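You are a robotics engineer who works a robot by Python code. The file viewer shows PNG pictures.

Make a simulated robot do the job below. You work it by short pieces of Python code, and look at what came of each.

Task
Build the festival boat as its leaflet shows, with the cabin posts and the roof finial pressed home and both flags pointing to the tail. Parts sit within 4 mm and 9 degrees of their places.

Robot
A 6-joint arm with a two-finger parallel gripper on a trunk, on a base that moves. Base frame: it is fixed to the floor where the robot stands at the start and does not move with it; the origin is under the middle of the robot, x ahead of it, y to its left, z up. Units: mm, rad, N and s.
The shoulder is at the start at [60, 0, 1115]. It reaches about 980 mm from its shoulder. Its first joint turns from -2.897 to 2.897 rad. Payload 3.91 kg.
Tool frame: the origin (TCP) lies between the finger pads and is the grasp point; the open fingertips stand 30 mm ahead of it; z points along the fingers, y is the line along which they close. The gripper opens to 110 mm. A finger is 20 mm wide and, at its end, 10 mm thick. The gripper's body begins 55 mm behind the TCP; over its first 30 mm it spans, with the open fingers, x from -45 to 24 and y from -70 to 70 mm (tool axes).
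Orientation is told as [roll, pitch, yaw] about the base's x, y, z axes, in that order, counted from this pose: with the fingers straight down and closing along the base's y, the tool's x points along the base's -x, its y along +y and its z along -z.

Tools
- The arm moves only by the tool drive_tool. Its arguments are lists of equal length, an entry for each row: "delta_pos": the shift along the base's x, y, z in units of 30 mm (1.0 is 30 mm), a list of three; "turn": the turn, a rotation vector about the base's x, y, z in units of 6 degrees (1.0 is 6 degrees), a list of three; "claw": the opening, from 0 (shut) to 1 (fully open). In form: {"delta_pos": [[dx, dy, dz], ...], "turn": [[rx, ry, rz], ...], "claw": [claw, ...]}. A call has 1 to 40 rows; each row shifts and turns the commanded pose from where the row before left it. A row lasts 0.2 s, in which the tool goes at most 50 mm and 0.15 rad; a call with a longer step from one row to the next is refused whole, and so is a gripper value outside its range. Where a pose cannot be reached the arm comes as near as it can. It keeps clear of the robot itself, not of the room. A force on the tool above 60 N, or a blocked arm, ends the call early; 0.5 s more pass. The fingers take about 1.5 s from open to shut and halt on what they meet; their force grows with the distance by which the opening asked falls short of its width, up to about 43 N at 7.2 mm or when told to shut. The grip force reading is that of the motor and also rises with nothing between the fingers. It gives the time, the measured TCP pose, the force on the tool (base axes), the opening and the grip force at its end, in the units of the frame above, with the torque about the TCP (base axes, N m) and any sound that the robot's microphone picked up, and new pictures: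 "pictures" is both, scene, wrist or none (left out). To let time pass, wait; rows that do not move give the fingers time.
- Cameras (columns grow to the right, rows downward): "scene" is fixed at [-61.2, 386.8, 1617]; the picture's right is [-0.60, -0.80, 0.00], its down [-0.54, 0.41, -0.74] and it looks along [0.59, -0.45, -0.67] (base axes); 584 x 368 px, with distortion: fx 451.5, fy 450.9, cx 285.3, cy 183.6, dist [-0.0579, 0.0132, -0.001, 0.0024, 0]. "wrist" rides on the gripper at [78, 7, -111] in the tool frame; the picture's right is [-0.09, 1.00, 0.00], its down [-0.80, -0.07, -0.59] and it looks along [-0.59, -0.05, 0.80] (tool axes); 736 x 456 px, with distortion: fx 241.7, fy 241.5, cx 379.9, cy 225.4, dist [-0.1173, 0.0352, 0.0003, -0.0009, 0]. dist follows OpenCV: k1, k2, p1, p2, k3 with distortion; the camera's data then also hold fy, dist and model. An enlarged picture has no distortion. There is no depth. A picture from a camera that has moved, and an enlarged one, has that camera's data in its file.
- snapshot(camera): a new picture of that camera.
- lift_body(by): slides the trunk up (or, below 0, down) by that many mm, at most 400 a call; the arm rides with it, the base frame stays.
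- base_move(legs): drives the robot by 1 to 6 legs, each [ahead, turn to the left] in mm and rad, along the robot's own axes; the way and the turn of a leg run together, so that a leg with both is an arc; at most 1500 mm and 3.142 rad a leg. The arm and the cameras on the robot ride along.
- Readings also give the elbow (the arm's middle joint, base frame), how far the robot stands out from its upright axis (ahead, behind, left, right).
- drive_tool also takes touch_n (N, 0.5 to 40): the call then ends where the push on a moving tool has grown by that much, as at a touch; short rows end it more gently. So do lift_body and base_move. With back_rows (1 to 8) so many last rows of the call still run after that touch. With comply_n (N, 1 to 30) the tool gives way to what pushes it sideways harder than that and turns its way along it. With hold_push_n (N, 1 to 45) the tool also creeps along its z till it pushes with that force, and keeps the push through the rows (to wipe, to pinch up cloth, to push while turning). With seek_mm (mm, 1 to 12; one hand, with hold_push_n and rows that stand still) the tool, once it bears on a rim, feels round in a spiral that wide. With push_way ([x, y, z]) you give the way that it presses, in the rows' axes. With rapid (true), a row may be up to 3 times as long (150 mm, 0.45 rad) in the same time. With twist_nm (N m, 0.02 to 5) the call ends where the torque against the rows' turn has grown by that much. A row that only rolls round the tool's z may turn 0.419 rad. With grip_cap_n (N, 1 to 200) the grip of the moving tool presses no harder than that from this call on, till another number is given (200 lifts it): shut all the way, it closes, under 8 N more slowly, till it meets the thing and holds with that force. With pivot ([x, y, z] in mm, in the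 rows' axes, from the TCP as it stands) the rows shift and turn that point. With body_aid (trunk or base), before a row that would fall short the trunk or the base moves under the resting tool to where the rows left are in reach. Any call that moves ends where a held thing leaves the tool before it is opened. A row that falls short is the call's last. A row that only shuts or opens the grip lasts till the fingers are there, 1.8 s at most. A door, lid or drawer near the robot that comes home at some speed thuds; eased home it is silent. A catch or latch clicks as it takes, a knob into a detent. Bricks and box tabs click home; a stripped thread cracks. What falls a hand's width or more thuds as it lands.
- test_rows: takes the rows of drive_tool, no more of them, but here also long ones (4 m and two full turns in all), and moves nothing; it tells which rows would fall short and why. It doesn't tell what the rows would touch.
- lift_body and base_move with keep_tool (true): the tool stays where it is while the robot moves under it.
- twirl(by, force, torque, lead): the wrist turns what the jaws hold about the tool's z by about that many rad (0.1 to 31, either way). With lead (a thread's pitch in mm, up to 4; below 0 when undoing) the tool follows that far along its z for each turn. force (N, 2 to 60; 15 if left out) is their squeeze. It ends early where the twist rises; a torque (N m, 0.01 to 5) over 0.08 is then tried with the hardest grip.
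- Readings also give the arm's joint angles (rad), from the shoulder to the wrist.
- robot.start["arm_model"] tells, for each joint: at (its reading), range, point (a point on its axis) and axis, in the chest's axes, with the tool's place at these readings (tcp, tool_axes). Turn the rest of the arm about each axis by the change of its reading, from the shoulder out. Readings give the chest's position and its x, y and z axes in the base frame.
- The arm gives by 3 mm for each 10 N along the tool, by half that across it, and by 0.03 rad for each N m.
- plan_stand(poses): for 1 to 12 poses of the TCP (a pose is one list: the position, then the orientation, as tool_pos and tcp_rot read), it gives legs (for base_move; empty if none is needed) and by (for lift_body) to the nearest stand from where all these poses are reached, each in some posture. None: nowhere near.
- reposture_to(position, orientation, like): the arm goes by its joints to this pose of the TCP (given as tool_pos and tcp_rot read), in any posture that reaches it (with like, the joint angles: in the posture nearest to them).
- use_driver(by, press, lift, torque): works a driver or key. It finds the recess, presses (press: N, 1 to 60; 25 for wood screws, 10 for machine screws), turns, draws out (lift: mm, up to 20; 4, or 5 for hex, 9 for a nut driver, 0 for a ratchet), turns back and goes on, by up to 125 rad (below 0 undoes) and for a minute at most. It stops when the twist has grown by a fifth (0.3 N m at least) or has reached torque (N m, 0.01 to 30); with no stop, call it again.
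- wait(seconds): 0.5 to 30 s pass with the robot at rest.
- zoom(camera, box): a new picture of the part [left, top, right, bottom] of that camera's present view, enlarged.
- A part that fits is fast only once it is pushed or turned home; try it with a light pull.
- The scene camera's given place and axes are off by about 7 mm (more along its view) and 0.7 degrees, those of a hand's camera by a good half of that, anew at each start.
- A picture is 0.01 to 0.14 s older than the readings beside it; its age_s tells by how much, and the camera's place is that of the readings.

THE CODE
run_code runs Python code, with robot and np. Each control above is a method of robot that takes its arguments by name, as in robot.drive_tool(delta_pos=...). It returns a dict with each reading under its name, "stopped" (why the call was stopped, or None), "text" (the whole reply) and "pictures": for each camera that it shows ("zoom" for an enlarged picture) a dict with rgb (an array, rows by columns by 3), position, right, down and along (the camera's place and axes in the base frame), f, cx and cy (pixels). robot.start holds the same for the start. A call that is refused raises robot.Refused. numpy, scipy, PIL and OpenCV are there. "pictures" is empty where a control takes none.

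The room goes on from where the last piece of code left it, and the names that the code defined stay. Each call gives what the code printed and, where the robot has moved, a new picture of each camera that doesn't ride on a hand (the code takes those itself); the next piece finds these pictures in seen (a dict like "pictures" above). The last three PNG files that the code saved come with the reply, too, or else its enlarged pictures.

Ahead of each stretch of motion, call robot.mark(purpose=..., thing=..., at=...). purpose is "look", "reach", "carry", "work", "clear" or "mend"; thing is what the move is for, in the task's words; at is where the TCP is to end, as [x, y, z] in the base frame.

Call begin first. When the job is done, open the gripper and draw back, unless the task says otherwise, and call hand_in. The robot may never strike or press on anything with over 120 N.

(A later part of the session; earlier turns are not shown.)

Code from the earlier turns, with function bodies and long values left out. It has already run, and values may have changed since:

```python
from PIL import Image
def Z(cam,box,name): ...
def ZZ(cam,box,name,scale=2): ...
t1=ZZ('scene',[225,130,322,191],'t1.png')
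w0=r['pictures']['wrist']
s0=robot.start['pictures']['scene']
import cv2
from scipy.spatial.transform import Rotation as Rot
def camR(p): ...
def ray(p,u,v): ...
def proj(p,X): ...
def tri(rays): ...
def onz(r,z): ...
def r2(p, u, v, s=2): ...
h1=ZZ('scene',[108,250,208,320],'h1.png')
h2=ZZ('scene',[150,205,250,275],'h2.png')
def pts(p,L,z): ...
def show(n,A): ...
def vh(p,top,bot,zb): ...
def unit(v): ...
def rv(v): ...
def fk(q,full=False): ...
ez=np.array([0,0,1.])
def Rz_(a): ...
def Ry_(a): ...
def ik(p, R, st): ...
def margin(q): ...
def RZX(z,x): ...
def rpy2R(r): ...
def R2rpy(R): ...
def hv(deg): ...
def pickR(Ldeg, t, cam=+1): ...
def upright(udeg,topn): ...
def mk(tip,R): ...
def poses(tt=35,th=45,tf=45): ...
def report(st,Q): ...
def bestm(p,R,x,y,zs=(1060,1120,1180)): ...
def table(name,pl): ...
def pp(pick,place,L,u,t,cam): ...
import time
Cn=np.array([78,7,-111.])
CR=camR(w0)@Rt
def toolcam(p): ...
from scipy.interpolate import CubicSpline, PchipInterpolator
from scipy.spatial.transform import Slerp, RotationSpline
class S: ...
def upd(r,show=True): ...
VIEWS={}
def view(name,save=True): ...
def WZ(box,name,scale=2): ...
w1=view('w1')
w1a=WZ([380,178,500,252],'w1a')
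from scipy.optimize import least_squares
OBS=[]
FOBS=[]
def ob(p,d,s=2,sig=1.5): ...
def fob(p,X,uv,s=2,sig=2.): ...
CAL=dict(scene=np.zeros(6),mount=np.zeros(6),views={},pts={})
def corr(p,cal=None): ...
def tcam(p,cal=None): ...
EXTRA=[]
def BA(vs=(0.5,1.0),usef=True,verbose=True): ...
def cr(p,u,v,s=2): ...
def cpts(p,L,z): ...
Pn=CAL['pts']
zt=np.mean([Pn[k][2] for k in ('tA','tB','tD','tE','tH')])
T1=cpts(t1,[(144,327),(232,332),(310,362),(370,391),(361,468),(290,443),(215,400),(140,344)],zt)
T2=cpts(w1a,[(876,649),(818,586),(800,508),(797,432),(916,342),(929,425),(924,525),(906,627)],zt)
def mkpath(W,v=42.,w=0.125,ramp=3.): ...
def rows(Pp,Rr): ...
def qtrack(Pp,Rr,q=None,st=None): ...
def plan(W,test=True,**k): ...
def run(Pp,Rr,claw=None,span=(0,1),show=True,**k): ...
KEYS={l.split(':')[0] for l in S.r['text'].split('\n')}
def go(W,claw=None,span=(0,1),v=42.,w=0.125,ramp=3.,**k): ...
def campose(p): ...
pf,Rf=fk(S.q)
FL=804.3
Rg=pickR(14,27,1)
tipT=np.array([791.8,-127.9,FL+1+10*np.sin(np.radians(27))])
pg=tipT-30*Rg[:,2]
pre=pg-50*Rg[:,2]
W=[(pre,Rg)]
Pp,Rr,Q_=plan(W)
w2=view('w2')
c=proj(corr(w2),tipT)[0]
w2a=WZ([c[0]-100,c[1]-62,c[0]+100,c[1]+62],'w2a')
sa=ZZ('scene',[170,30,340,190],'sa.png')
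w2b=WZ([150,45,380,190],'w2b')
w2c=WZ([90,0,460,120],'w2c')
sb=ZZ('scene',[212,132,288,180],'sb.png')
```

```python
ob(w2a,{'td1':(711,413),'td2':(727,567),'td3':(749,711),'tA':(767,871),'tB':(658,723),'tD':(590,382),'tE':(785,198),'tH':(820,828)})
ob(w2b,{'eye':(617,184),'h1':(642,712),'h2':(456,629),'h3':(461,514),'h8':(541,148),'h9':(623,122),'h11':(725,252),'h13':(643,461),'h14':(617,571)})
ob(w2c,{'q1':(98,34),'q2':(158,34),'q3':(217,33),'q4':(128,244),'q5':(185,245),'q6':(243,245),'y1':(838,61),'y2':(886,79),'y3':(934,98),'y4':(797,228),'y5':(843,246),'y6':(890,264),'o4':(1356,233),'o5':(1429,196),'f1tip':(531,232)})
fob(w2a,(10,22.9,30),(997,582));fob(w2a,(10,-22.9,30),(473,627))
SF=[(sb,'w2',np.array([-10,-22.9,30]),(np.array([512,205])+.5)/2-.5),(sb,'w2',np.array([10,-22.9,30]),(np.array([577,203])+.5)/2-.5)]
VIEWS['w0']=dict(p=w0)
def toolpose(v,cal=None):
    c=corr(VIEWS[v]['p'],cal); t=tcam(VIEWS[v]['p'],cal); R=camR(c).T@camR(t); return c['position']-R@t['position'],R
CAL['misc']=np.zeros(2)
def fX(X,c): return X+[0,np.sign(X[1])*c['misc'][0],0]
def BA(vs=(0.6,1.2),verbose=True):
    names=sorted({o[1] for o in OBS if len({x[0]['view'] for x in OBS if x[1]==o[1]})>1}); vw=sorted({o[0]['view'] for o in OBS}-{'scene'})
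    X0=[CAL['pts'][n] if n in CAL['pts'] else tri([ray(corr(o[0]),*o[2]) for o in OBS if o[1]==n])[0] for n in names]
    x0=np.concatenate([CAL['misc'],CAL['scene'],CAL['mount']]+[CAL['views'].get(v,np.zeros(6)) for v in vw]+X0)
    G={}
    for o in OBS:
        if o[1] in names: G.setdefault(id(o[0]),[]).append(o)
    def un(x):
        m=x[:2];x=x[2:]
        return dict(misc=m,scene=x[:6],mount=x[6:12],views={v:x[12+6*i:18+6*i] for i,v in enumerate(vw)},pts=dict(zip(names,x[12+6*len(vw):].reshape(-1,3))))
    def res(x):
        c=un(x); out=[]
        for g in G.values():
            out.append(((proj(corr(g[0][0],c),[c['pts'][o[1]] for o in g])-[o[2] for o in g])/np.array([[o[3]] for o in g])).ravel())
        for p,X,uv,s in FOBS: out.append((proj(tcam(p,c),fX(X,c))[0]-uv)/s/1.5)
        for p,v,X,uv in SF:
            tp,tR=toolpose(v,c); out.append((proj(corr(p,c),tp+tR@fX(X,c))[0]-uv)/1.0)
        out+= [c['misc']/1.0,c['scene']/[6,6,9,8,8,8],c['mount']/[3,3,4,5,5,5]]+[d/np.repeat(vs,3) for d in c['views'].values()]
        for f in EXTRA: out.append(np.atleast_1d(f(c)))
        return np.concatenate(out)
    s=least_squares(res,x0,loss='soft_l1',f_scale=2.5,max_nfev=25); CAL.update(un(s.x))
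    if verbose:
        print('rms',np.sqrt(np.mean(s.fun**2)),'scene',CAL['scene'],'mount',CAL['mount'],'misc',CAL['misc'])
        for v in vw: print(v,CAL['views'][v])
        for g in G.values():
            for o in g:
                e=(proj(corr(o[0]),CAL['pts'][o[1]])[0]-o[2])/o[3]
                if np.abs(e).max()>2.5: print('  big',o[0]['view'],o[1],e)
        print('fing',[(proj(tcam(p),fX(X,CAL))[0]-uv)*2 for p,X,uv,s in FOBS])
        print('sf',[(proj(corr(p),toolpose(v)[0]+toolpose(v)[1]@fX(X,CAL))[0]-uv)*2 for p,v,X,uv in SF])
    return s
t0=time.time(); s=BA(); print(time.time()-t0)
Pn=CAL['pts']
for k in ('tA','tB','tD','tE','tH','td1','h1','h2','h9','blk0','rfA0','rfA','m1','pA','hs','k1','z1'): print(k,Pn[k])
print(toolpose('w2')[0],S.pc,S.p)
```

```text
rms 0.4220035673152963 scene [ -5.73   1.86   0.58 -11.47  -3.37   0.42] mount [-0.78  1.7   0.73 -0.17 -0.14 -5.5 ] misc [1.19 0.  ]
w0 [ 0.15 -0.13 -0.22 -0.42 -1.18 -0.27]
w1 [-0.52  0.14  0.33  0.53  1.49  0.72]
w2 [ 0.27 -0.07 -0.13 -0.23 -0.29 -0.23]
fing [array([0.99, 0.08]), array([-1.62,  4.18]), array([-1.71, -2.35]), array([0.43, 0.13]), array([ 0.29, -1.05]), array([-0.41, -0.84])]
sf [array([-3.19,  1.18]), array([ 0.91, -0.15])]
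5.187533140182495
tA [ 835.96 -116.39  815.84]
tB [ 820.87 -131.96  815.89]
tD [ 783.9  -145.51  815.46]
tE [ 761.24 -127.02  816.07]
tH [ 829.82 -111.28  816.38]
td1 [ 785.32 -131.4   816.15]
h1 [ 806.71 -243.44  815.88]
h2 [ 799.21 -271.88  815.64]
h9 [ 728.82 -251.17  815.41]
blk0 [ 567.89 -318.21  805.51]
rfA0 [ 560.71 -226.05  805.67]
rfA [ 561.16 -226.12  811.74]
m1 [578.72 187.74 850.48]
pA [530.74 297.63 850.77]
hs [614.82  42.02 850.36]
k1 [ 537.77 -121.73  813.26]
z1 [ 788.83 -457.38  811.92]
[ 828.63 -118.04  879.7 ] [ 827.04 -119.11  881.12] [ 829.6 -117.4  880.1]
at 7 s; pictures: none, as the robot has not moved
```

```python
def anchor(v):
    S.pc,S.Rc=toolpose(v)
zt=815.8
TL=cpts(w2a,[(767,871),(658,723),(606,535),(590,382),(785,198),(823,380),(833,611),(820,828)],zt)
TD=cpts(w2a,[(711,413),(727,567),(749,711)],zt+0.3)
TP=cpts(w2a,[(652,320),(731,245),(628,122),(546,197),(546,180),(608,120)],zt-1.2)
def ang(v): return np.degrees(np.arctan2(v[1],v[0]))
print('edges',ang(TL[2]-TL[3]),ang(TL[6]-TL[5]),'base',ang(TL[4]-TL[3])-90,'peg',ang(TP[0]-TP[3]),ang(TP[1]-TP[2]))
uT=hv(ang(TL[4]-TL[3])-90); aT=np.cross(uT,ez)
oT=(TP[0]+TP[1])/2; oT+=uT*(((TL[3]+TL[4])/2-oT)@uT); oT[2]=zt-5.1
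# part frame: x = forward (b), y = top normal (n), z = up
RT=np.stack([-aT,ez,uT],1); print(np.linalg.det(RT))
print((TL-oT)@RT,(TD-oT)@RT,(TP-oT)@RT)
HL=cpts(w2b,[(642,712),(456,629),(461,514),(530,406),(607,329),(612,279),(571,246),(541,148),(623,122),(686,160),(725,252),(708,358),(643,461),(617,571)],815.7)
HP=cpts(w2b,[(526,664),(598,697),(556,807),(493,772)],815.7-1.2)
print('head base',ang(HL[1]-HL[0])-90,ang(HP[0]-HP[3]),ang(HP[1]-HP[2]))
uH=hv(ang(HL[1]-HL[0])-90); fH=np.cross(ez,uH)
oH=(HP[0]+HP[1])/2; oH+=uH*(((HL[0]+HL[1])/2-oH)@uH); oH[2]=815.7-5.1
RH=np.stack([fH,ez,uH],1); print(np.linalg.det(RH),oH)
print((HL-oH)@RH,(HP-oH)@RH)
L=hv(14);Wd=np.cross(ez,L); print('s',TL@L,'w',TL@Wd)
```

```text
edges 14.735441960733837 12.397151951528976 base 50.786574803239716 peg 51.0112541805469 50.55181289927872
1.0
[[-37.67   5.1   55.38]
 [-35.75   5.1   33.79]
 [-25.88   5.1   13.78]
 [-15.85   5.1   -0.  ]
 [ 13.62   5.1   -0.  ]
 [  4.02   5.1   17.5 ]
 [-11.93   5.1   37.64]
 [-29.57   5.1   55.65]] [[ -7.84   5.4   11.77]
 [-17.81   5.4   25.79]
 [-26.79   5.4   39.82]] [[ -6.01   3.9   -0.52]
 [  6.01   3.9   -0.56]
 [  6.08   3.9  -18.  ]
 [ -6.08   3.9  -18.35]
 [ -4.86   3.9  -19.68]
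 [  4.56   3.9  -19.66]]
head base -194.62972353290624 165.2738179658865 162.0202425379957
0.9999999999999999 [ 803.31 -256.4   810.6 ]
[[-13.23   5.1    0.  ]
 [ 15.96   5.1    0.  ]
 [ 19.86   5.1   15.57]
 [ 14.79   5.1   33.49]
 [  7.59   5.1   47.51]
 [  8.91   5.1   53.94]
 [ 15.59   5.1   55.68]
 [ 23.23   5.1   65.83]
 [ 13.57   5.1   73.37]
 [  3.95   5.1   72.3 ]
 [ -4.81   5.1   63.47]
 [ -6.94   5.1   49.61]
 [ -2.59   5.1   33.  ]
 [ -3.7    5.1   17.28]] [[  5.71   3.9   -0.69]
 [ -5.71   3.9   -0.8 ]
 [ -4.67   3.9  -18.6 ]
 [  5.74   3.9  -17.6 ]]
s [782.94 764.51 742.57 725.53 707.88 727.64 753.33 778.31] w [-315.25 -326.64 -330.72 -330.94 -307.33 -304.54 -305.26 -308.6 ]
at 7 s; pictures: none, as the robot has not moved
```

```python
FL=805.5
anchor('w2')
Rg=pickR(13.6,27,1)
tipT=737.1*L-317.8*Wd+ez*(FL+1.0+10*np.sin(np.radians(27))); pg=tipT-30*Rg[:,2]
print(pg)
r=go([(pg,Rg)],claw=0.36,v=12,touch_n=4)
def grip(c,n=1,**k):
    r=robot.drive_tool(delta_pos=[[0,0,0]]*n,turn=[[0,0,0]]*n,claw=[c]*n,**k); upd(r); S.claw=c
    ex=[l for l in r['text'].split('\n') if l.split(':')[0] not in KEYS]
    if ex: print('  >>',ex)
    return r
w3=view('w3',False); c=proj(corr(w3),tipT)[0]; w3a=WZ([c[0]-110,c[1]-80,c[0]+110,c[1]+56],'w3a')
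sb2=ZZ('scene',[212,132,288,180],'sb2.png'); sb2['view']='scene'
print(toolpose('w3')[0]-S.pc)
```

```text
[ 805.33 -126.84  837.77]
t 9.5 stop: None p [804.9, -127.5, 838.0] rot [-0.002, 0.474, 0.234] F [-0.1, 0.5, 0.0] M [0.0, -0.02, -0.01] open 40.3 gf 0.1 q [0.358, 1.166, 0.0, 1.351, -0.225, 1.068, -0.284] chest [219.5, 11.6, 1175.7]
  >> ["joints allow a turn about the tool's z of: [3.142, -2.618]"]
  read-cmd [-0.43 -0.66  0.23] [-2.38  2.27 -2.45]
w3 cam in tool [  79.18    5.61 -113.03] drot [ 2.73 -0.38  1.31]
[ 0.13 -1.94  2.63]
at 10 s; pictures: scene, w3a.png, sb2.png
```

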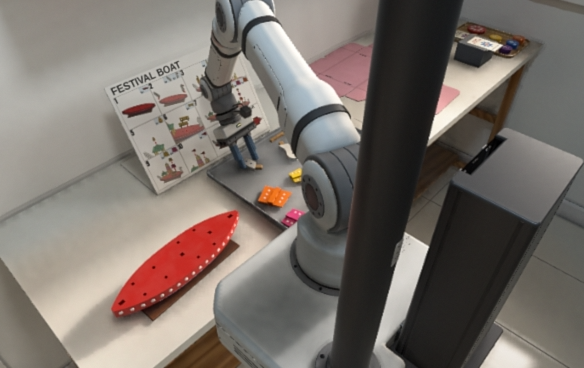

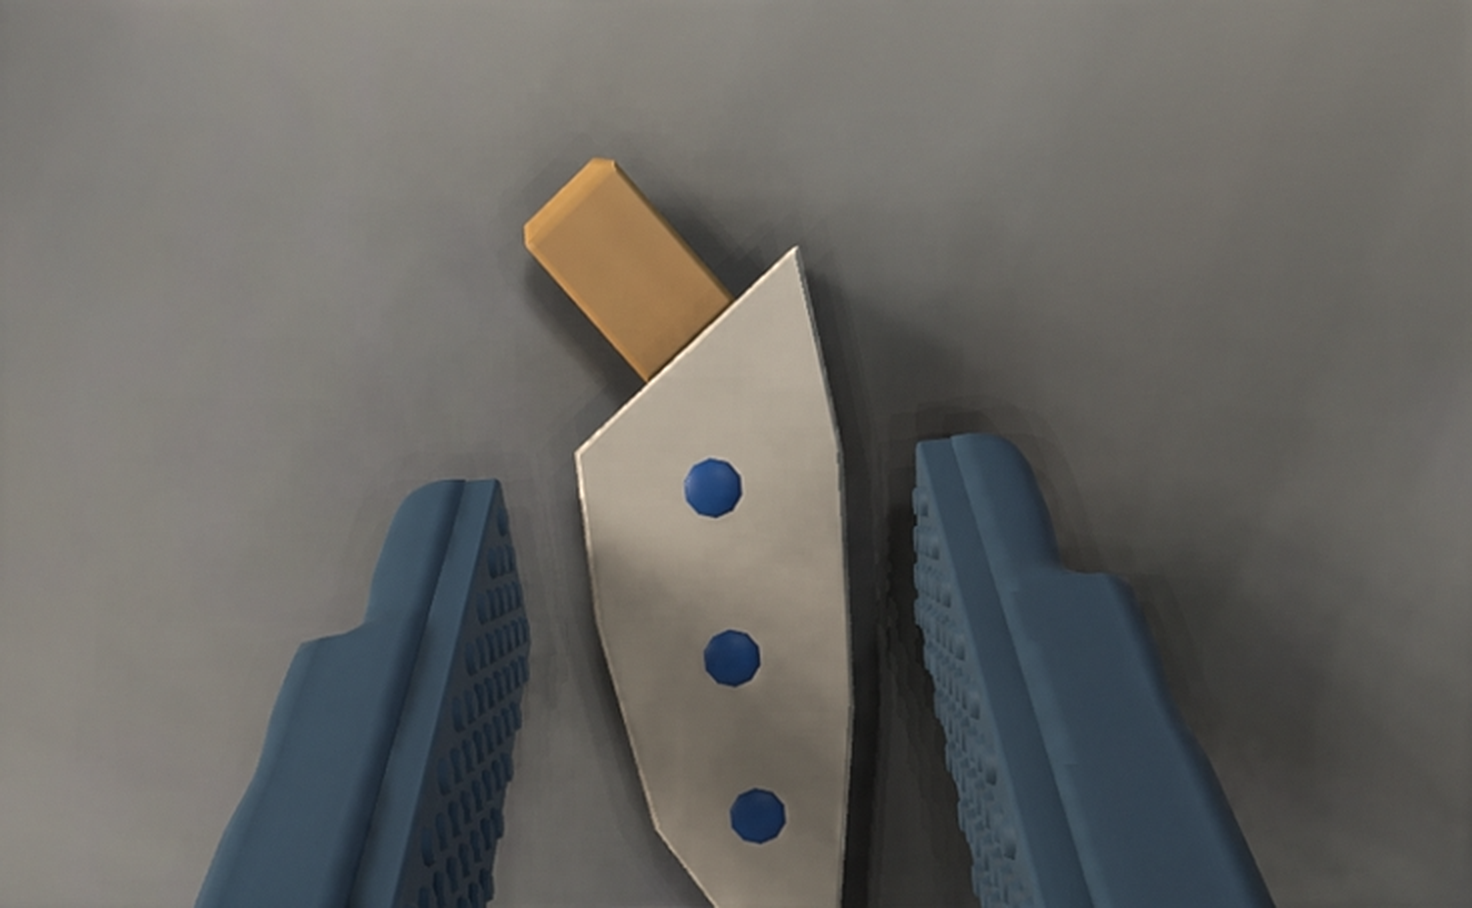

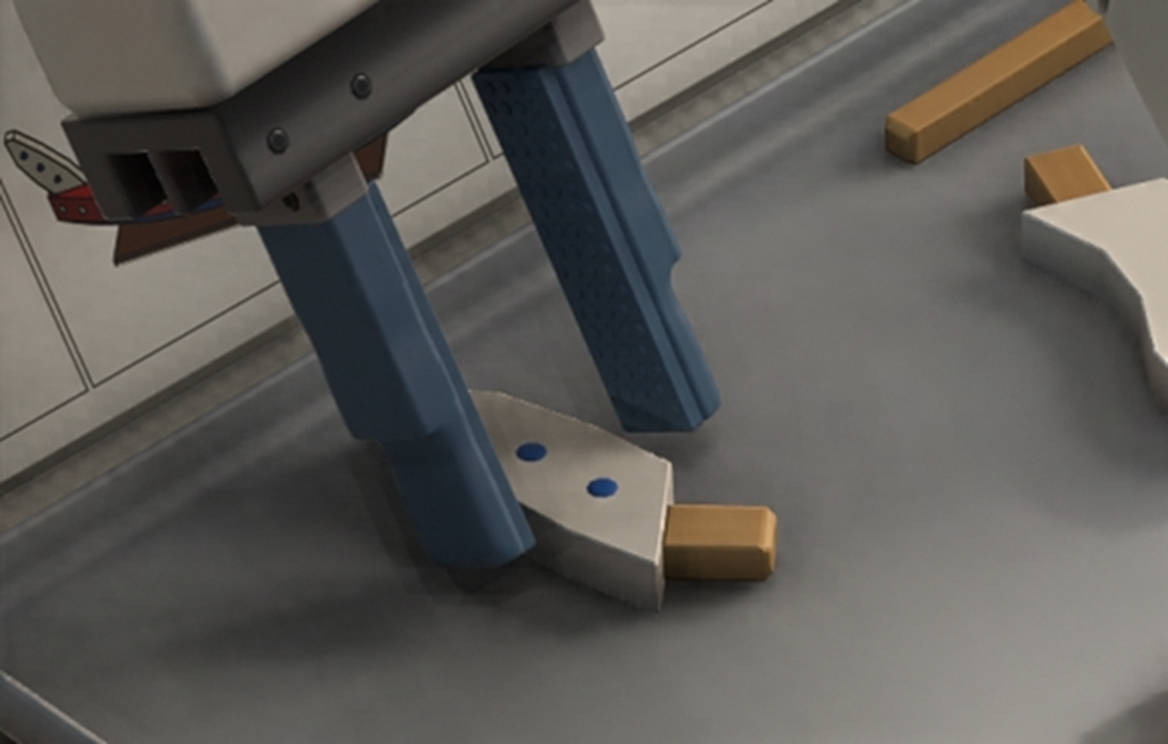

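```python
ob(w3a,{'td1':(713,488),'td2':(732,658),'td3':(758,816),'tB':(655,827),'tD':(576,454),'tE':(797,247)})
fob(w3a,(10,19.9,30),(918,443));fob(w3a,(10,-19.9,30),(497,480))
SF+=[(sb2,'w3',np.array([-10,-19.9,30]),(np.array([625,431])+.5)/2-.5),(sb2,'w3',np.array([10,-19.9,30]),(np.array([694,430])+.5)/2-.5)]
s=BA(vs=(1.0,2.0))
for v in ('w1','w2','w3'):
    tp,tR=toolpose(v); print(v,tp,'read-true',VIEWS[v]['tp']-tp,Rot.from_matrix(VIEWS[v]['tR']@tR.T).as_rotvec()*1000)
print(toolpose('w3')[0]-toolpose('w2')[0], 'cmd', pg-np.array([828.63,-118.04,879.7]))
print(CAL['pts']['td1'],CAL['pts']['blk0'],CAL['pts']['m1'])
```

```text
rms 0.42410818792255645 scene [ -5.58   2.17   0.61 -12.22  -3.33  -0.27] mount [-0.74  1.57  0.6   0.65  0.05 -5.83] misc [1.24 0.  ]
w0 [-0.04 -0.07 -0.15 -0.48 -1.04 -0.33]
w1 [-0.77  0.22  0.16  0.64  1.82  0.78]
w2 [-0.31  0.23 -0.46 -0.14 -0.25 -0.45]
w3 [ 1.02 -0.37  0.44 -0.15 -0.54  0.13]
fing [array([0.94, 0.05]), array([-1.62,  3.96]), array([-2.05, -1.94]), array([0.19, 0.29]), array([ 0.43, -0.98]), array([-1.03, -0.53]), array([-0.23, -1.14]), array([-1.61, -1.61])]
sf [array([-2.77,  1.36]), array([ 1.31, -0.06]), array([-1.81,  0.03]), array([-1.8 ,  0.55])]
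w1 [ 557.57 -318.02 1177.53] read-true [ 0.13  0.72 -1.83] [-0.96 -0.9   2.03]
w2 [ 828.98 -118.55  880.1 ] read-true [ 0.62  1.15 -0.  ] [-0.49 -1.52  0.97]
w3 [ 804.98 -127.77  839.86] read-true [-0.08  0.27 -1.86] [-1.06  2.38 -1.68]
[-23.99  -9.22 -40.25] cmd [-23.3   -8.8  -41.93]
[ 785.66 -131.89  816.61] [ 568.16 -318.58  805.77] [579.22 187.4  850.68]
at 10 s; pictures: none, as the robot has not moved
```

```python
anchor('w3')
d=np.array([0.1,0.5,-1.6])
r=upd(robot.drive_tool(delta_pos=[(d/30).tolist(),[0,0,0],[0,0,0]],turn=[[0,0,0]]*3,claw=[0.30,0.22,0.0])); S.pc=S.pc+d; S.claw=0.
w4=view('w4',False); c=proj(corr(w4),tipT)[0]; w4a=WZ([c[0]-130,c[1]-80,c[0]+130,c[1]+80],'w4a')
```

```text
t 10.3 stop: None p [805.1, -127.8, 838.1] rot [-0.004, 0.473, 0.236] F [0.3, 0.4, -0.7] M [-0.03, -0.01, 0.06] open 25.1 gf 42.0 q [0.358, 1.168, 0.0, 1.349, -0.225, 1.068, -0.284] chest [219.6, 11.6, 1175.8]
w4 cam in tool [  78.24    7.56 -111.76] drot [-1.2  -1.77 -2.81]
at 10 s; pictures: scene, w4a.png
```

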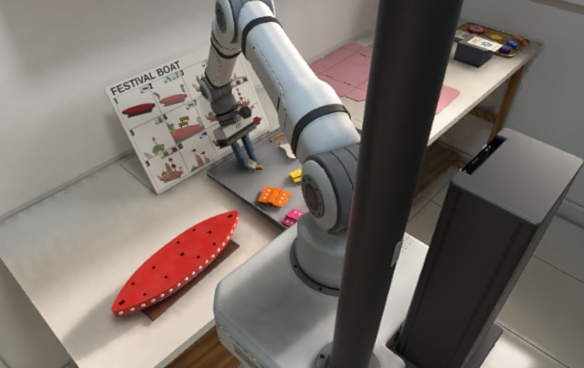

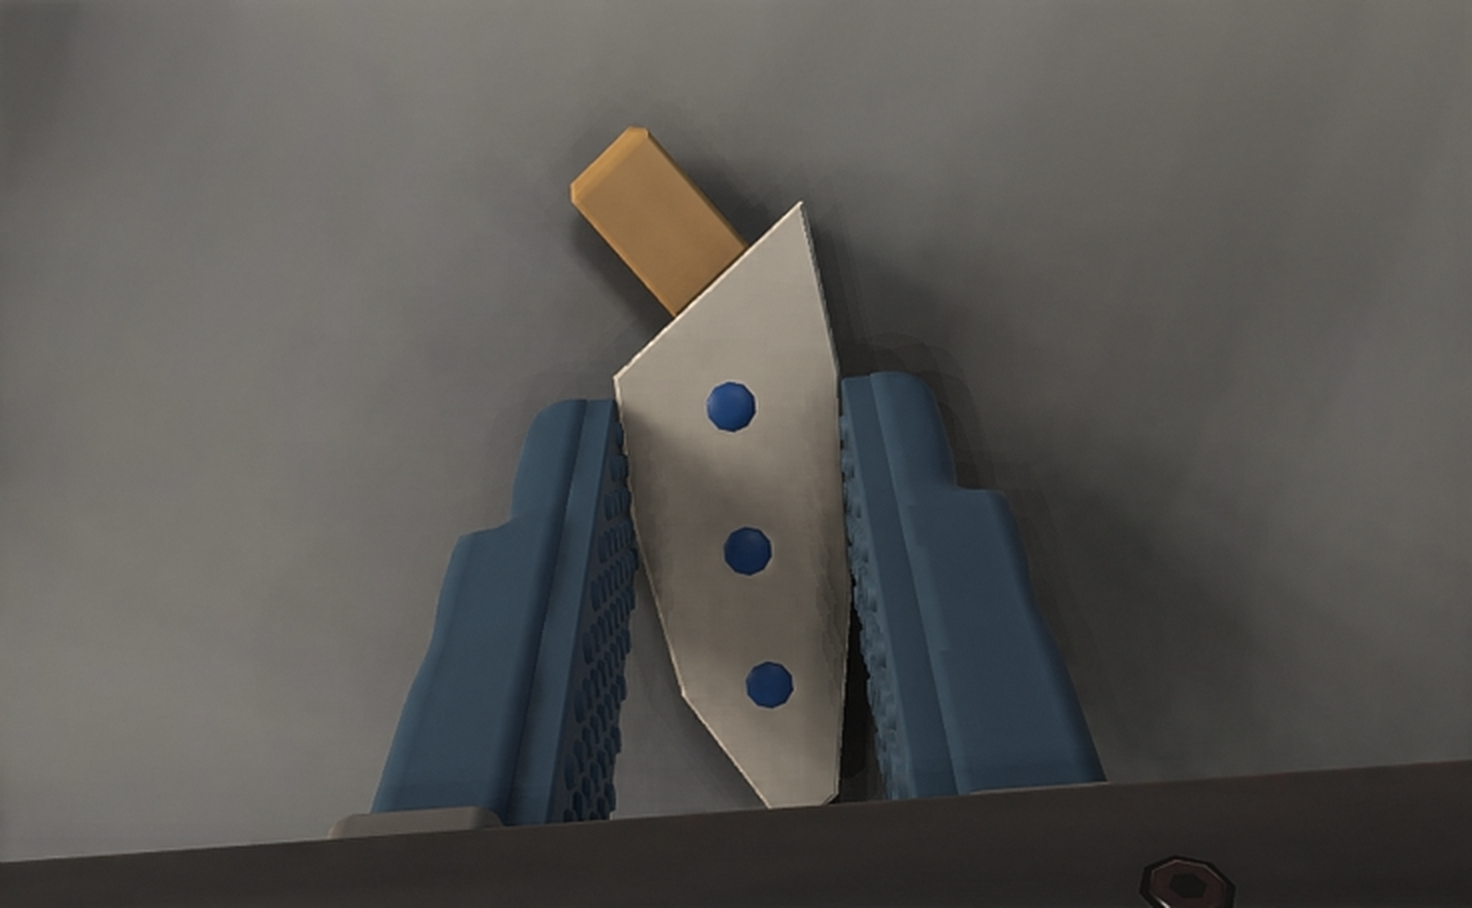

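```python
def uvs(L,s=2): return (np.array(L,float)+.5)/s-.5
def fitpose(obs,p0,R0_,sp=(3,3,3),sr=(50,50,50),sig=0.7,show=True):
    # obs: list of (cam, model pts, uv); priors in the part's own axes (mm, mrad)
    def un(x): return p0+R0_@x[:3],R0_@rv(x[3:]*1e-3)
    def res(x):
        p,R=un(x); return np.concatenate([((proj(c,np.array(M)@R.T+p)-uv)/sig).ravel() for c,M,uv in obs]+[x[:3]/sp,x[3:]/sr])
    s=least_squares(res,np.zeros(6)); cov=np.linalg.inv(s.jac.T@s.jac)
    if show: print('fit d',s.x,'sd',np.sqrt(np.diag(cov)),'res px',np.round(s.fun[:-6]*sig*2,1))
    return un(s.x)
MT=(TL-oT)@RT; MTD=(TD-oT)@RT; MTP=(TP-oT)@RT
p0=S.Rc.T@(oT+[0.3,-0.5,0.5]-S.pc); R0h=S.Rc.T@RT
Mw=np.vstack([MTD,MT[[1,3,4]],MTP[[2,3]]])
hp,hR=fitpose([(tcam(w4a),Mw,uvs([(731,406),(747,551),(769,685),(682,694),(614,377),(801,202),(647,129),(571,200)]))],p0,R0h,sp=(2,0.7,2),sr=(20,50,20))
print(hp,hR)
# boat frame from the deck holes
def boatframe():
    Pn=CAL['pts']; b=unit((Pn['hs']+Pn['m2']+Pn['r2']+Pn['r4']-Pn['pA']-Pn['pB']-Pn['pC']-Pn['pD'])*[1,1,0]); o=Pn['m1'].copy()
    o[2]=np.mean([Pn[k][2] for k in('pA','pB','pC','pD','m1','m2','r1','r2','r3','r4','hs')]); return o,np.stack([b,np.cross(ez,b),ez],1)
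oB,RB=boatframe(); print(oB,ang(RB[:,0]))
for k in('pA','pB','pC','pD','m1','m2','r1','r2','r3','r4','hs'): print(k,(CAL['pts'][k]-oB)@RB)
print('ts',(cpts(h1,[(163,566),(217,522),(244,547),(190,590),(88,625),(120,650)],oB[2])-oB)@RB)
print('hs',(cpts(h2,[(873,123),(911,93),(937,109),(899,140),(959,52),(990,70)],oB[2])-oB)@RB)
print('m1',(cpts(h2,[(368,523),(399,499),(426,518),(396,543)],oB[2])-oB)@RB)
```

```text
fit d [ 0.41  0.45 -0.21  4.66 -0.47  2.71] sd [ 0.09  0.34  0.08 13.97  2.38 16.41] res px [-0.3 -0.  -0.1 -0.8 -0.3 -0.9  0.   0.9  0.2 -0.1 -0.1 -0.2  1.5  0.1 -1.   1. ]
[18.73 -0.57 39.41] [[ 0.54  0.45 -0.71]
 [ 0.8  -0.    0.6 ]
 [ 0.27 -0.89 -0.36]]
[579.22 187.4  850.71] -76.05998076496336
pA [-118.24  -20.03    0.21]
pB [-118.18   20.1     0.19]
pC [-63.15 -20.04   0.06]
pD [-63.09  19.98   0.15]
m1 [ 0.    0.   -0.03]
m2 [83.09  0.12 -0.18]
r1 [ 17.   -32.93  -0.08]
r2 [ 65.12 -32.97  -0.08]
r3 [16.97 33.13 -0.12]
r4 [65.2  33.01 -0.03]
hs [150.14  -0.15  -0.09]
ts [[-166.38    4.23    0.  ]
 [-154.02    4.43    0.  ]
 [-154.18   -4.24    0.  ]
 [-166.34   -4.19    0.  ]
 [-182.94    4.34   -0.  ]
 [-182.37   -4.89    0.  ]]
hs [[144.08   3.9    0.  ]
 [156.29   3.86   0.  ]
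 [156.31  -4.24  -0.  ]
 [143.93  -4.35   0.  ]
 [172.66   4.49   0.  ]
 [172.87  -5.01   0.  ]]
m1 [[-4.17  4.22  0.  ]
 [ 4.13  4.09 -0.  ]
 [ 4.24 -4.1   0.  ]
 [-4.08 -4.29  0.  ]]
at 10 s; pictures: none, as the robot has not moved
```

```python
HOLE={'pA':(-118,-20),'pB':(-118,20),'pC':(-63,-20),'pD':(-63,20),'m1':(0,0),'m2':(83,0),'r1':(17,-33),'r2':(65,-33),'r3':(17,33),'r4':(65,33),'hs':(150,0),'ts':(-160,0)}
HOLE={k:np.array([v[0],v[1],0.]) for k,v in HOLE.items()}
def B2W(x): return oB+RB@np.array(x,float)
def handpts(o):
    P_={}
    P_['finger']=np.array([(x,sy*(o/2+t),z) for x in(-10,10) for sy in(-1,1) for t,z in((0,30),(9,28),(0,15),(10,15),(0,0),(15,5),(0,-20),(16,-20),(0,-42),(19,-42))])
    P_['body']=np.array([(x,y,z) for x in(-45,-10,24) for y in(-70,-35,0,35,70) for z in(-55,-85,-120)])
    P_['cam']=np.array([(88+x,7+y,-124+z) for x in(-24,24) for y in(-20,20) for z in(-24,24)])
    P_['wrist']=np.array([(55*np.cos(a),55*np.sin(a),z) for a in np.arange(0,6.28,0.785) for z in(-140,-205,-250)])
    return P_
LB1=np.array([838.,134,803]); LE=unit([900.8-859.2,-279.9+11.8,0]); LN=np.cross(ez,LE); LU=np.cos(np.radians(30))*ez+np.sin(np.radians(30))*LN; LM=np.cross(LE,LU)
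def dbox(X,o,R,lo,hi):
    l=(X-o)@R; d=np.maximum(lo-l,l-hi); out=np.linalg.norm(np.maximum(d,0),axis=1); return np.where(out>0,out,d.max(1))
BOX={'deck':([-183,-49,-50],[173,49,0])}
TRAYBOX={'posts':([565,-490,800],[615,-315,886]),'roof':([560,-302,800],[635,-214,846])}
def clear(Pp,Rr,o,extra=None,skip=()):
    H=handpts(o); 
    if extra is not None: H['part']=extra
    Rm=Rr.as_matrix() if hasattr(Rr,'as_matrix') else Rr; res={}
    for i,(p,R) in enumerate(zip(Pp,Rm)):
        for k,X in H.items():
            Y=X@R.T+p
            D={'leaf':dbox(Y,LB1,np.stack([LE,LU,LM],1),np.array([0,0,-2]),np.array([420,305,2])).min(),'table':np.where(Y[:,0]>445-0.15*Y[:,1],Y[:,2]-806,999).min()}
            for n,(lo,hi) in BOX.items(): D[n]=dbox(Y,oB,RB,np.array(lo),np.array(hi)).min()
            for n,(lo,hi) in TRAYBOX.items(): D[n]=dbox(Y,np.zeros(3),np.eye(3),np.array(lo),np.array(hi)).min()
            for n,d in D.items():
                if n not in skip and d<res.get((k,n),(30,))[0]: res[(k,n)]=(round(float(d),1),i)
    print('close:',res)
def toolfor(pp_,Rp,hp,hR): R=Rp@hR.T; return pp_-R@hp,R
ps,Rs_=toolfor(B2W(HOLE['ts']),RB,hp,hR)
X=handpts(25)['finger']; print((((X@Rs_.T+ps)-oB)@RB)[np.argsort((X@Rs_.T)[:,2])[:4]])
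clear([ps],[Rs_],25)
hov=ps+ez*32
def slerp(A,B,t): return Slerp([0,1],Rot.from_matrix([A,B]))(t).as_matrix()
W=[(S.pc+[-8,0,45],S.Rc),(np.array([720,40,935.]),slerp(S.Rc,Rs_,0.3)),(np.array([610,290,945.]),slerp(S.Rc,Rs_,0.88)),(hov+[2,-4,18],Rs_),(hov,Rs_)]
Pp,Rr,Q_=plan(W)
clear(Pp[2:],Rr[2:],25,extra=np.vstack([MT,MTP])@hR.T+hp)
```

```text
[[-184.48    6.29   -2.35]
 [-188.8    17.9     1.7 ]
 [-195.5    26.84    2.26]
 [-176.77    4.49    2.37]]
close: {('finger', 'deck'): (1.5, 0), ('cam', 'table'): (20.8, 0)}
rows 27 min margin 0.21 max dq 0.10 min|q6| 1.07 end q [-0.63  1.25  0.    1.29  0.24  1.79 -2.3 ]
every row is in reach
close: {('finger', 'table'): (27.9, 0), ('part', 'deck'): (12.3, 25), ('finger', 'deck'): (29.7, 25)}
at 10 s; pictures: scene
```

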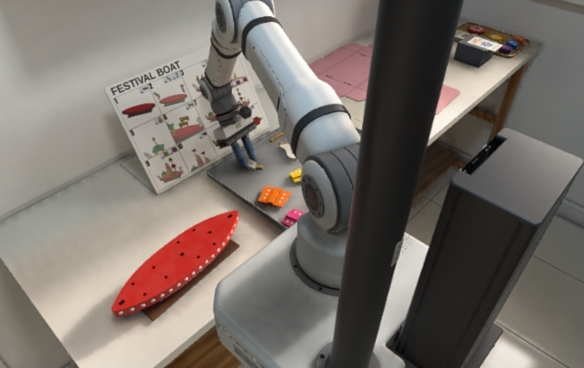

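```python
W[-1]=(ps+ez*28,Rs_)
robot.mark(purpose='carry',thing='tail',at=ps.tolist())
r=go(W)
w5=view('w5'); 
def zbox(p,X,hw,hh=None):
    c=proj(corr(p),X)[0]; hh=hh or hw*0.62; H,Wd_=p['rgb'].shape[:2]
    x0=np.clip(c[0]-hw,0,Wd_-2*hw); y0=np.clip(c[1]-hh,0,H-2*hh); return [int(round(v)) for v in (x0,y0,x0+2*hw,y0+2*hh)]
def SZ(X,hw,name): 
    p=ZZ('scene',zbox(s0,X,hw),name+'.png'); p['view']='scene'; return p
w5a=WZ(zbox(w5,B2W([-160,0,18]),110),'w5a')
s5=SZ(B2W([-160,0,15]),40,'s5')
```

```text
t 16.2 stop: None p [562.6, 368.9, 905.5] rot [1.037, -0.796, 2.508] F [-0.5, 0.4, -0.7] M [0.02, -0.03, 0.02] open 25.2 gf 42.3 q [-0.627, 1.26, 0.0, 1.285, 0.236, 1.787, -2.3] chest [219.6, 11.6, 1175.8]
  >> ["joints allow a turn about the tool's z of: [5.236, -0.698]"]
  read-cmd [ 0.83  0.01 -1.  ] [2.08 4.16 0.98]
w5 cam in tool [  78.6     7.18 -109.12] drot [-0.52 -0.55 -0.94]
at 16 s; pictures: scene, w5.png, w5a.png, s5.png
```

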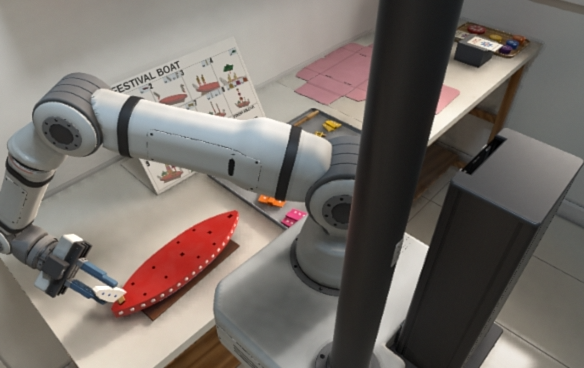

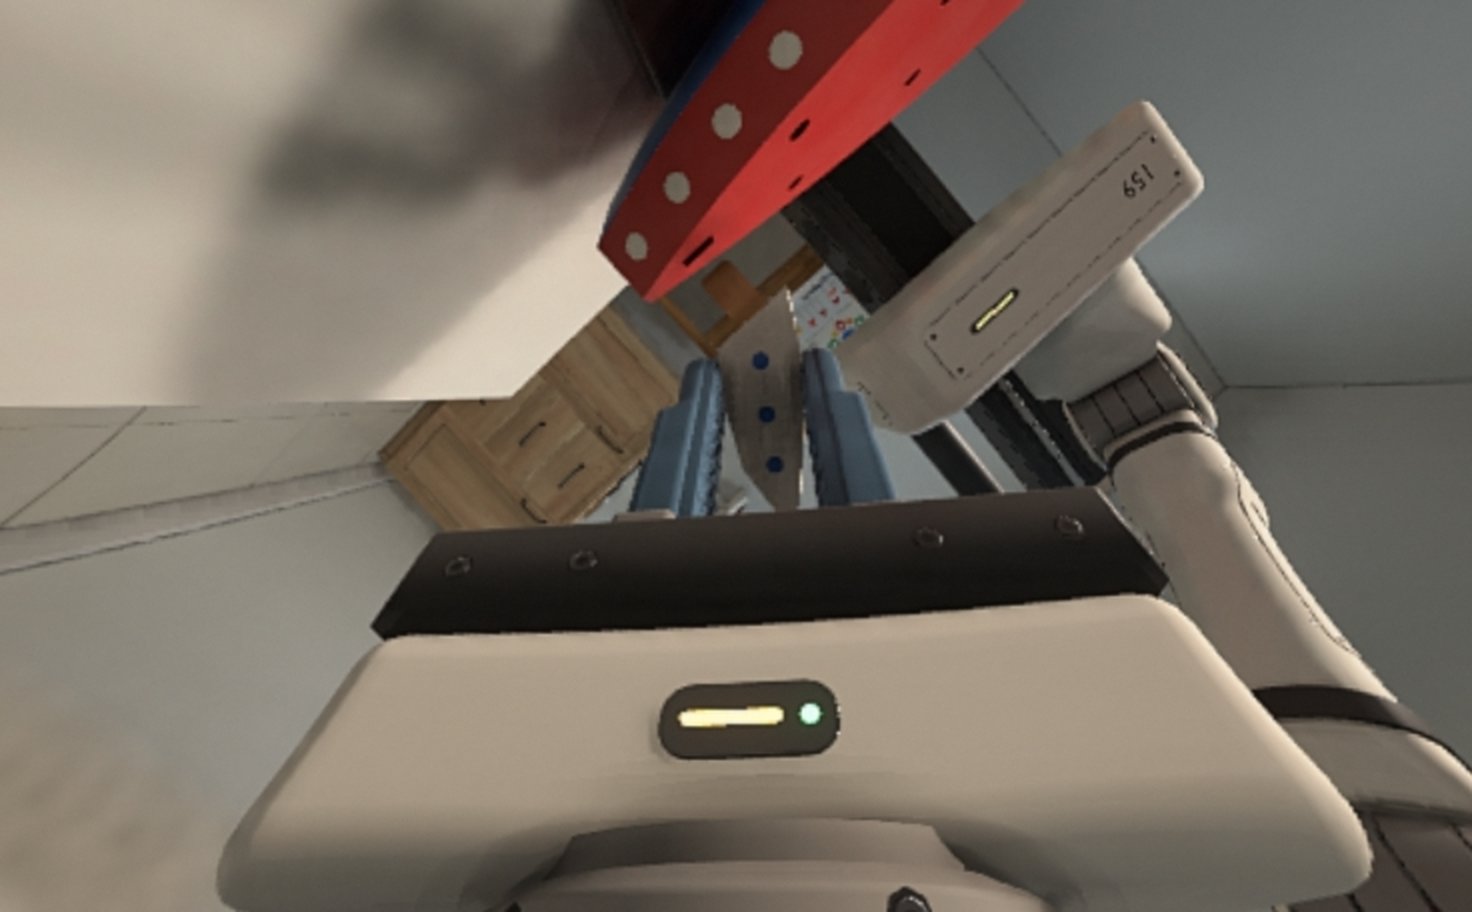

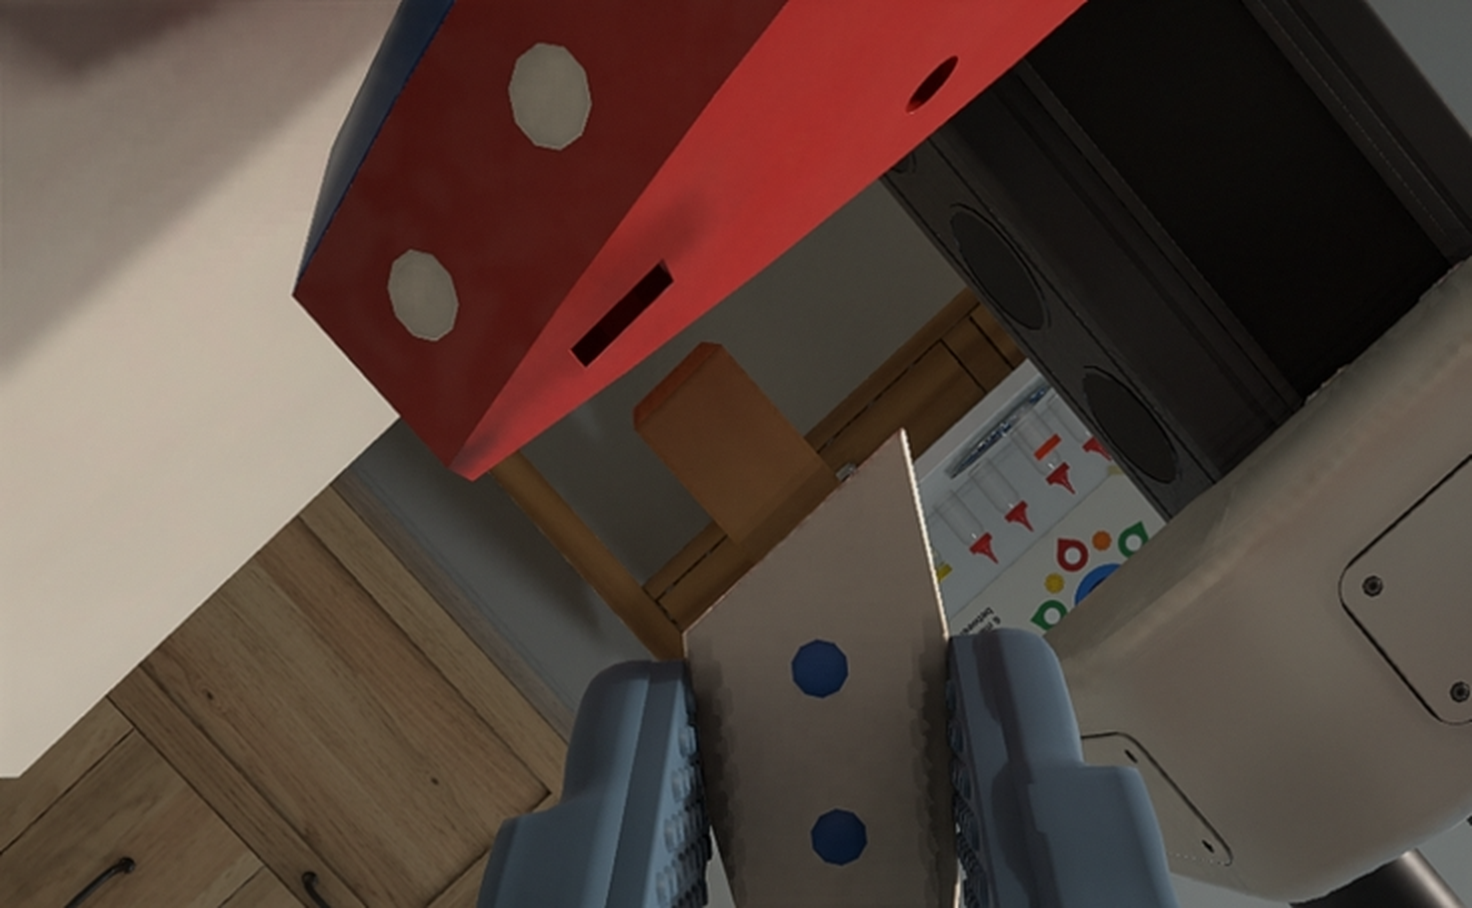

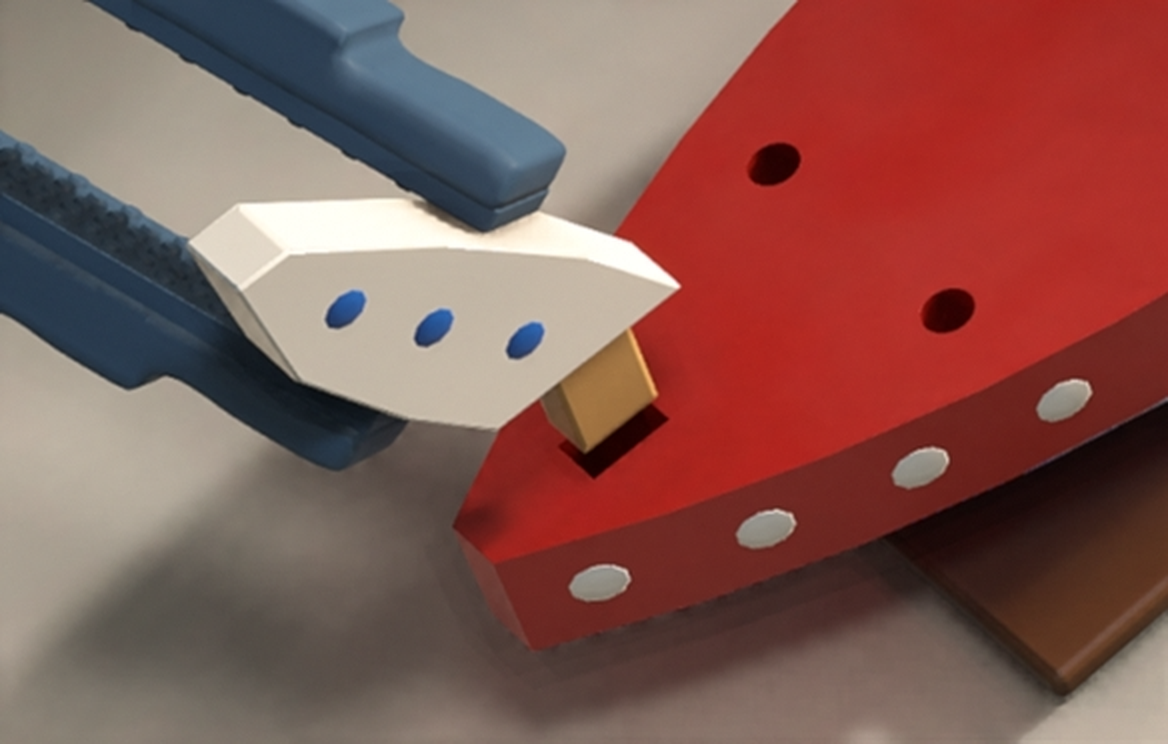

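```python
w5b=WZ([370,0,530,100],'w5b')
def overlay(p,Xs,name,color=(0,255,0),s=2):
    im=np.array(Image.fromarray(p['rgb']).resize((p['rgb'].shape[1]*s,p['rgb'].shape[0]*s),Image.LANCZOS))
    for X in Xs:
        for u,v in (proj(corr(p),X)+.5)*s-.5:
            if abs(u)<5e3 and abs(v)<5e3: cv2.drawMarker(im,(int(round(u)),int(round(v))),color,cv2.MARKER_CROSS,9,1)
    Image.fromarray(im).save(name+'.png')
overlay(w5b,[np.array([B2W(h) for h in HOLE.values()])],'w5b')
```

```text
at 16 s; pictures: w5b.png
```

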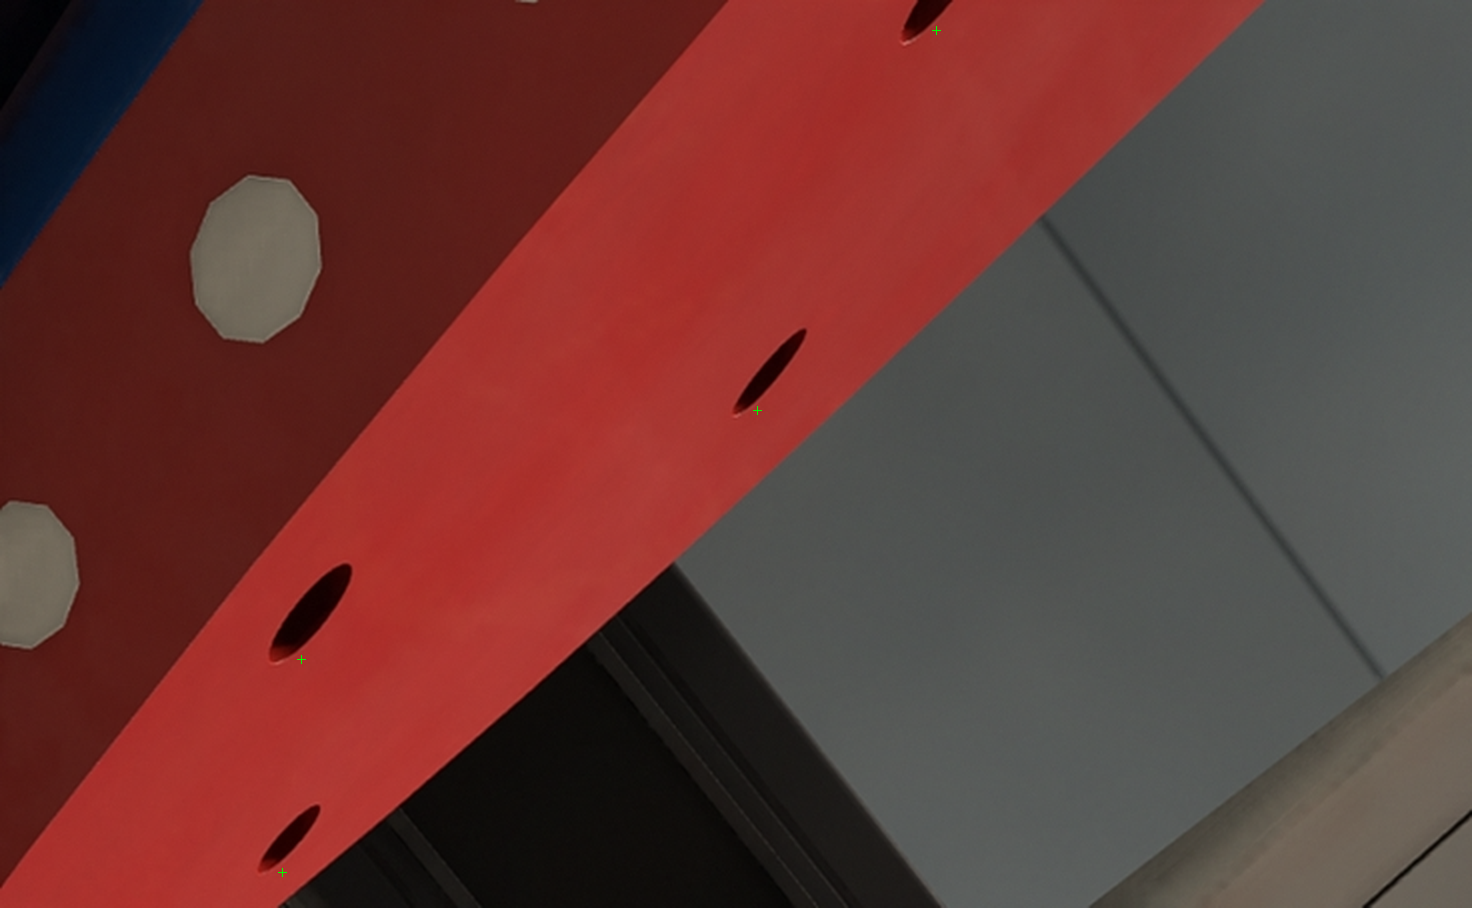

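```python
ob(w5b,{'pA':(289.5,839),'pB':(310.5,613.5),'pC':(769.5,372.5)})
ob(w5a,{'ts1':(570,349),'ts2':(663,260),'ts3':(674,281),'ts4':(586,367),'pA':(932,84)})
ob(h1,{'ts1':(163,566),'ts2':(217,522),'ts3':(244,547),'ts4':(190,590)})
ob(s5,{'pA':(947,310),'pB':(774,163)})
fob(w5a,(10,12.6,30),(950,637))
def flat(c):
    z=np.array([c['pts'][k][2] for k in ('pA','pB','pC','pD','m1','m2','r1','r2','r3','r4','hs','ts1','ts2','ts3','ts4') if k in c['pts']]); return (z-z.mean())/0.15
EXTRA[:]=[flat]
s=BA(vs=(1.0,2.0)); oB,RB=boatframe(); print(oB,ang(RB[:,0]))
for k in('pA','pB','pC','ts1','ts2','ts3','ts4'): print(k,(CAL['pts'][k]-oB)@RB)
anchor('w5'); print('tool',S.pc,S.p)
back=lambda M:M*[1,-1,1]
def rel(p,R,k): print('part in boat frame rel. hole',(p-oB)@RB-HOLE[k],'rot deg',np.degrees(Rot.from_matrix(RB.T@R).as_rotvec()))
ow=(corr(w5a),np.vstack([MTD[:2],MT[[3,4]],MTP[[2,3]]]),uvs([(820,668),(839,837),(683,633),(902,430),(722,345),(635,429)]))
os_=(corr(s5),np.vstack([back(MTD),back(MT[[0,1,3,4,7]]),MT[[0,7,4]],back(MTP[[2,3]])]),uvs([(525,339),(433,327),(345,309),(242,290),(298,381),(497,428),(680,287),(287,253),(190,245),(240,204),(630,242),(657,392),(584,449)]))
pT,RTw=fitpose([ow,os_],S.pc+S.Rc@hp,S.Rc@hR)
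rel(pT,RTw,'ts'); print('peg tip',(pT+RTw@[0,0,-19.7]-oB)@RB)
```

```text
rms 0.4163343829613204 scene [ -5.58   3.26   2.73 -13.34  -3.57   0.22] mount [-0.51  1.42  0.98  1.22  1.33 -5.19] misc [ 1.14 -0.  ]
w0 [ 0.22  0.05  0.17 -0.22 -0.9  -0.31]
w1 [-0.72  0.21  0.48  0.51  1.65  1.02]
w2 [-0.82  0.16 -0.39 -0.22  0.   -0.62]
w3 [ 0.46 -0.38  0.51 -0.15 -0.23  0.08]
w5 [-0.19  0.92  0.58  0.7   0.2   0.21]
fing [array([1.53, 0.13]), array([-1.12,  4.54]), array([-2.4 , -2.28]), array([0.05, 0.27]), array([-0.15, -0.95]), array([-0.73, -0.79]), array([-0.86, -1.12]), array([-1.28, -1.83]), array([ 0.53, -1.46])]
sf [array([-3.02,  1.2 ]), array([ 1.15, -0.27]), array([-2.05, -0.05]), array([-1.95,  0.43])]
[579.56 186.39 849.98] -76.06365557483795
pA [-118.03  -19.93    0.  ]
pB [-117.97   20.05   -0.02]
pC [-63.07 -20.03   0.  ]
ts1 [-166.25    4.12   -0.03]
ts2 [-153.91    4.13    0.07]
ts3 [-153.89   -4.31   -0.02]
ts4 [-166.28   -4.32   -0.02]
tool [560.88 368.29 905.18] [562.6 368.9 905.5]
fit d [ 0.03 -1.12 -0.03 -1.11 -2.35 -0.62] sd [0.04 0.09 0.05 3.56 1.22 4.88] res px [-0.5 -0.6 -1.1 -1.9  1.2  0.3 -0.3  0.5  2.9  0.7 -1.4 -0.1 -0.8 -1.   0.  -1.1  0.1 -0.9 -5.8  1.2 -1.6 -1.  -2.5 -0.6 -2.7 -3.4  4.2 -4.8  0.   4.1  4.9
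  2.6  2.2  2.7  0.3 -0.5 -0.1  3. ]
part in boat frame rel. hole [-0.69 -2.32 27.44] rot deg [-0.29  0.    0.04]
peg tip [-160.69   -2.42    7.74]
at 16 s; pictures: none, as the robot has not moved
```

```python
def shift(d,**k): return go([(S.pc+np.array(d,float),S.Rc)],**k)
d1=RB@np.array([0.6,2.2,0])
r=go([(S.pc+d1+[0,0,-4],S.Rc),(S.pc+d1+[0,0,-10],S.Rc),(S.pc+d1+[0,0,-26.5],S.Rc)],v=4,touch_n=7)
w6=view('w6',False); w6a=WZ(zbox(w6,B2W([-160,0,10]),90),'w6a'); s6=SZ(B2W([-160,0,15]),40,'s6')
```

```text
t 18.5 stop: None p [565.1, 370.1, 879.6] rot [1.037, -0.796, 2.506] F [0.7, -0.5, 1.0] M [-0.04, 0.01, 0.01] open 25.2 gf 41.9 q [-0.625, 1.319, 0.0, 1.234, 0.232, 1.778, -2.304] chest [219.5, 11.6, 1175.7]
  >> ["joints allow a turn about the tool's z of: [5.236, -0.698]"]
  read-cmd [1.94 1.86 0.92] [ 0.73 -0.29 -2.22]
w6 cam in tool [  78.09    8.3  -110.42] drot [-2.72 -2.44 -2.24]
at 18 s; pictures: scene, w6a.png, s6.png
```

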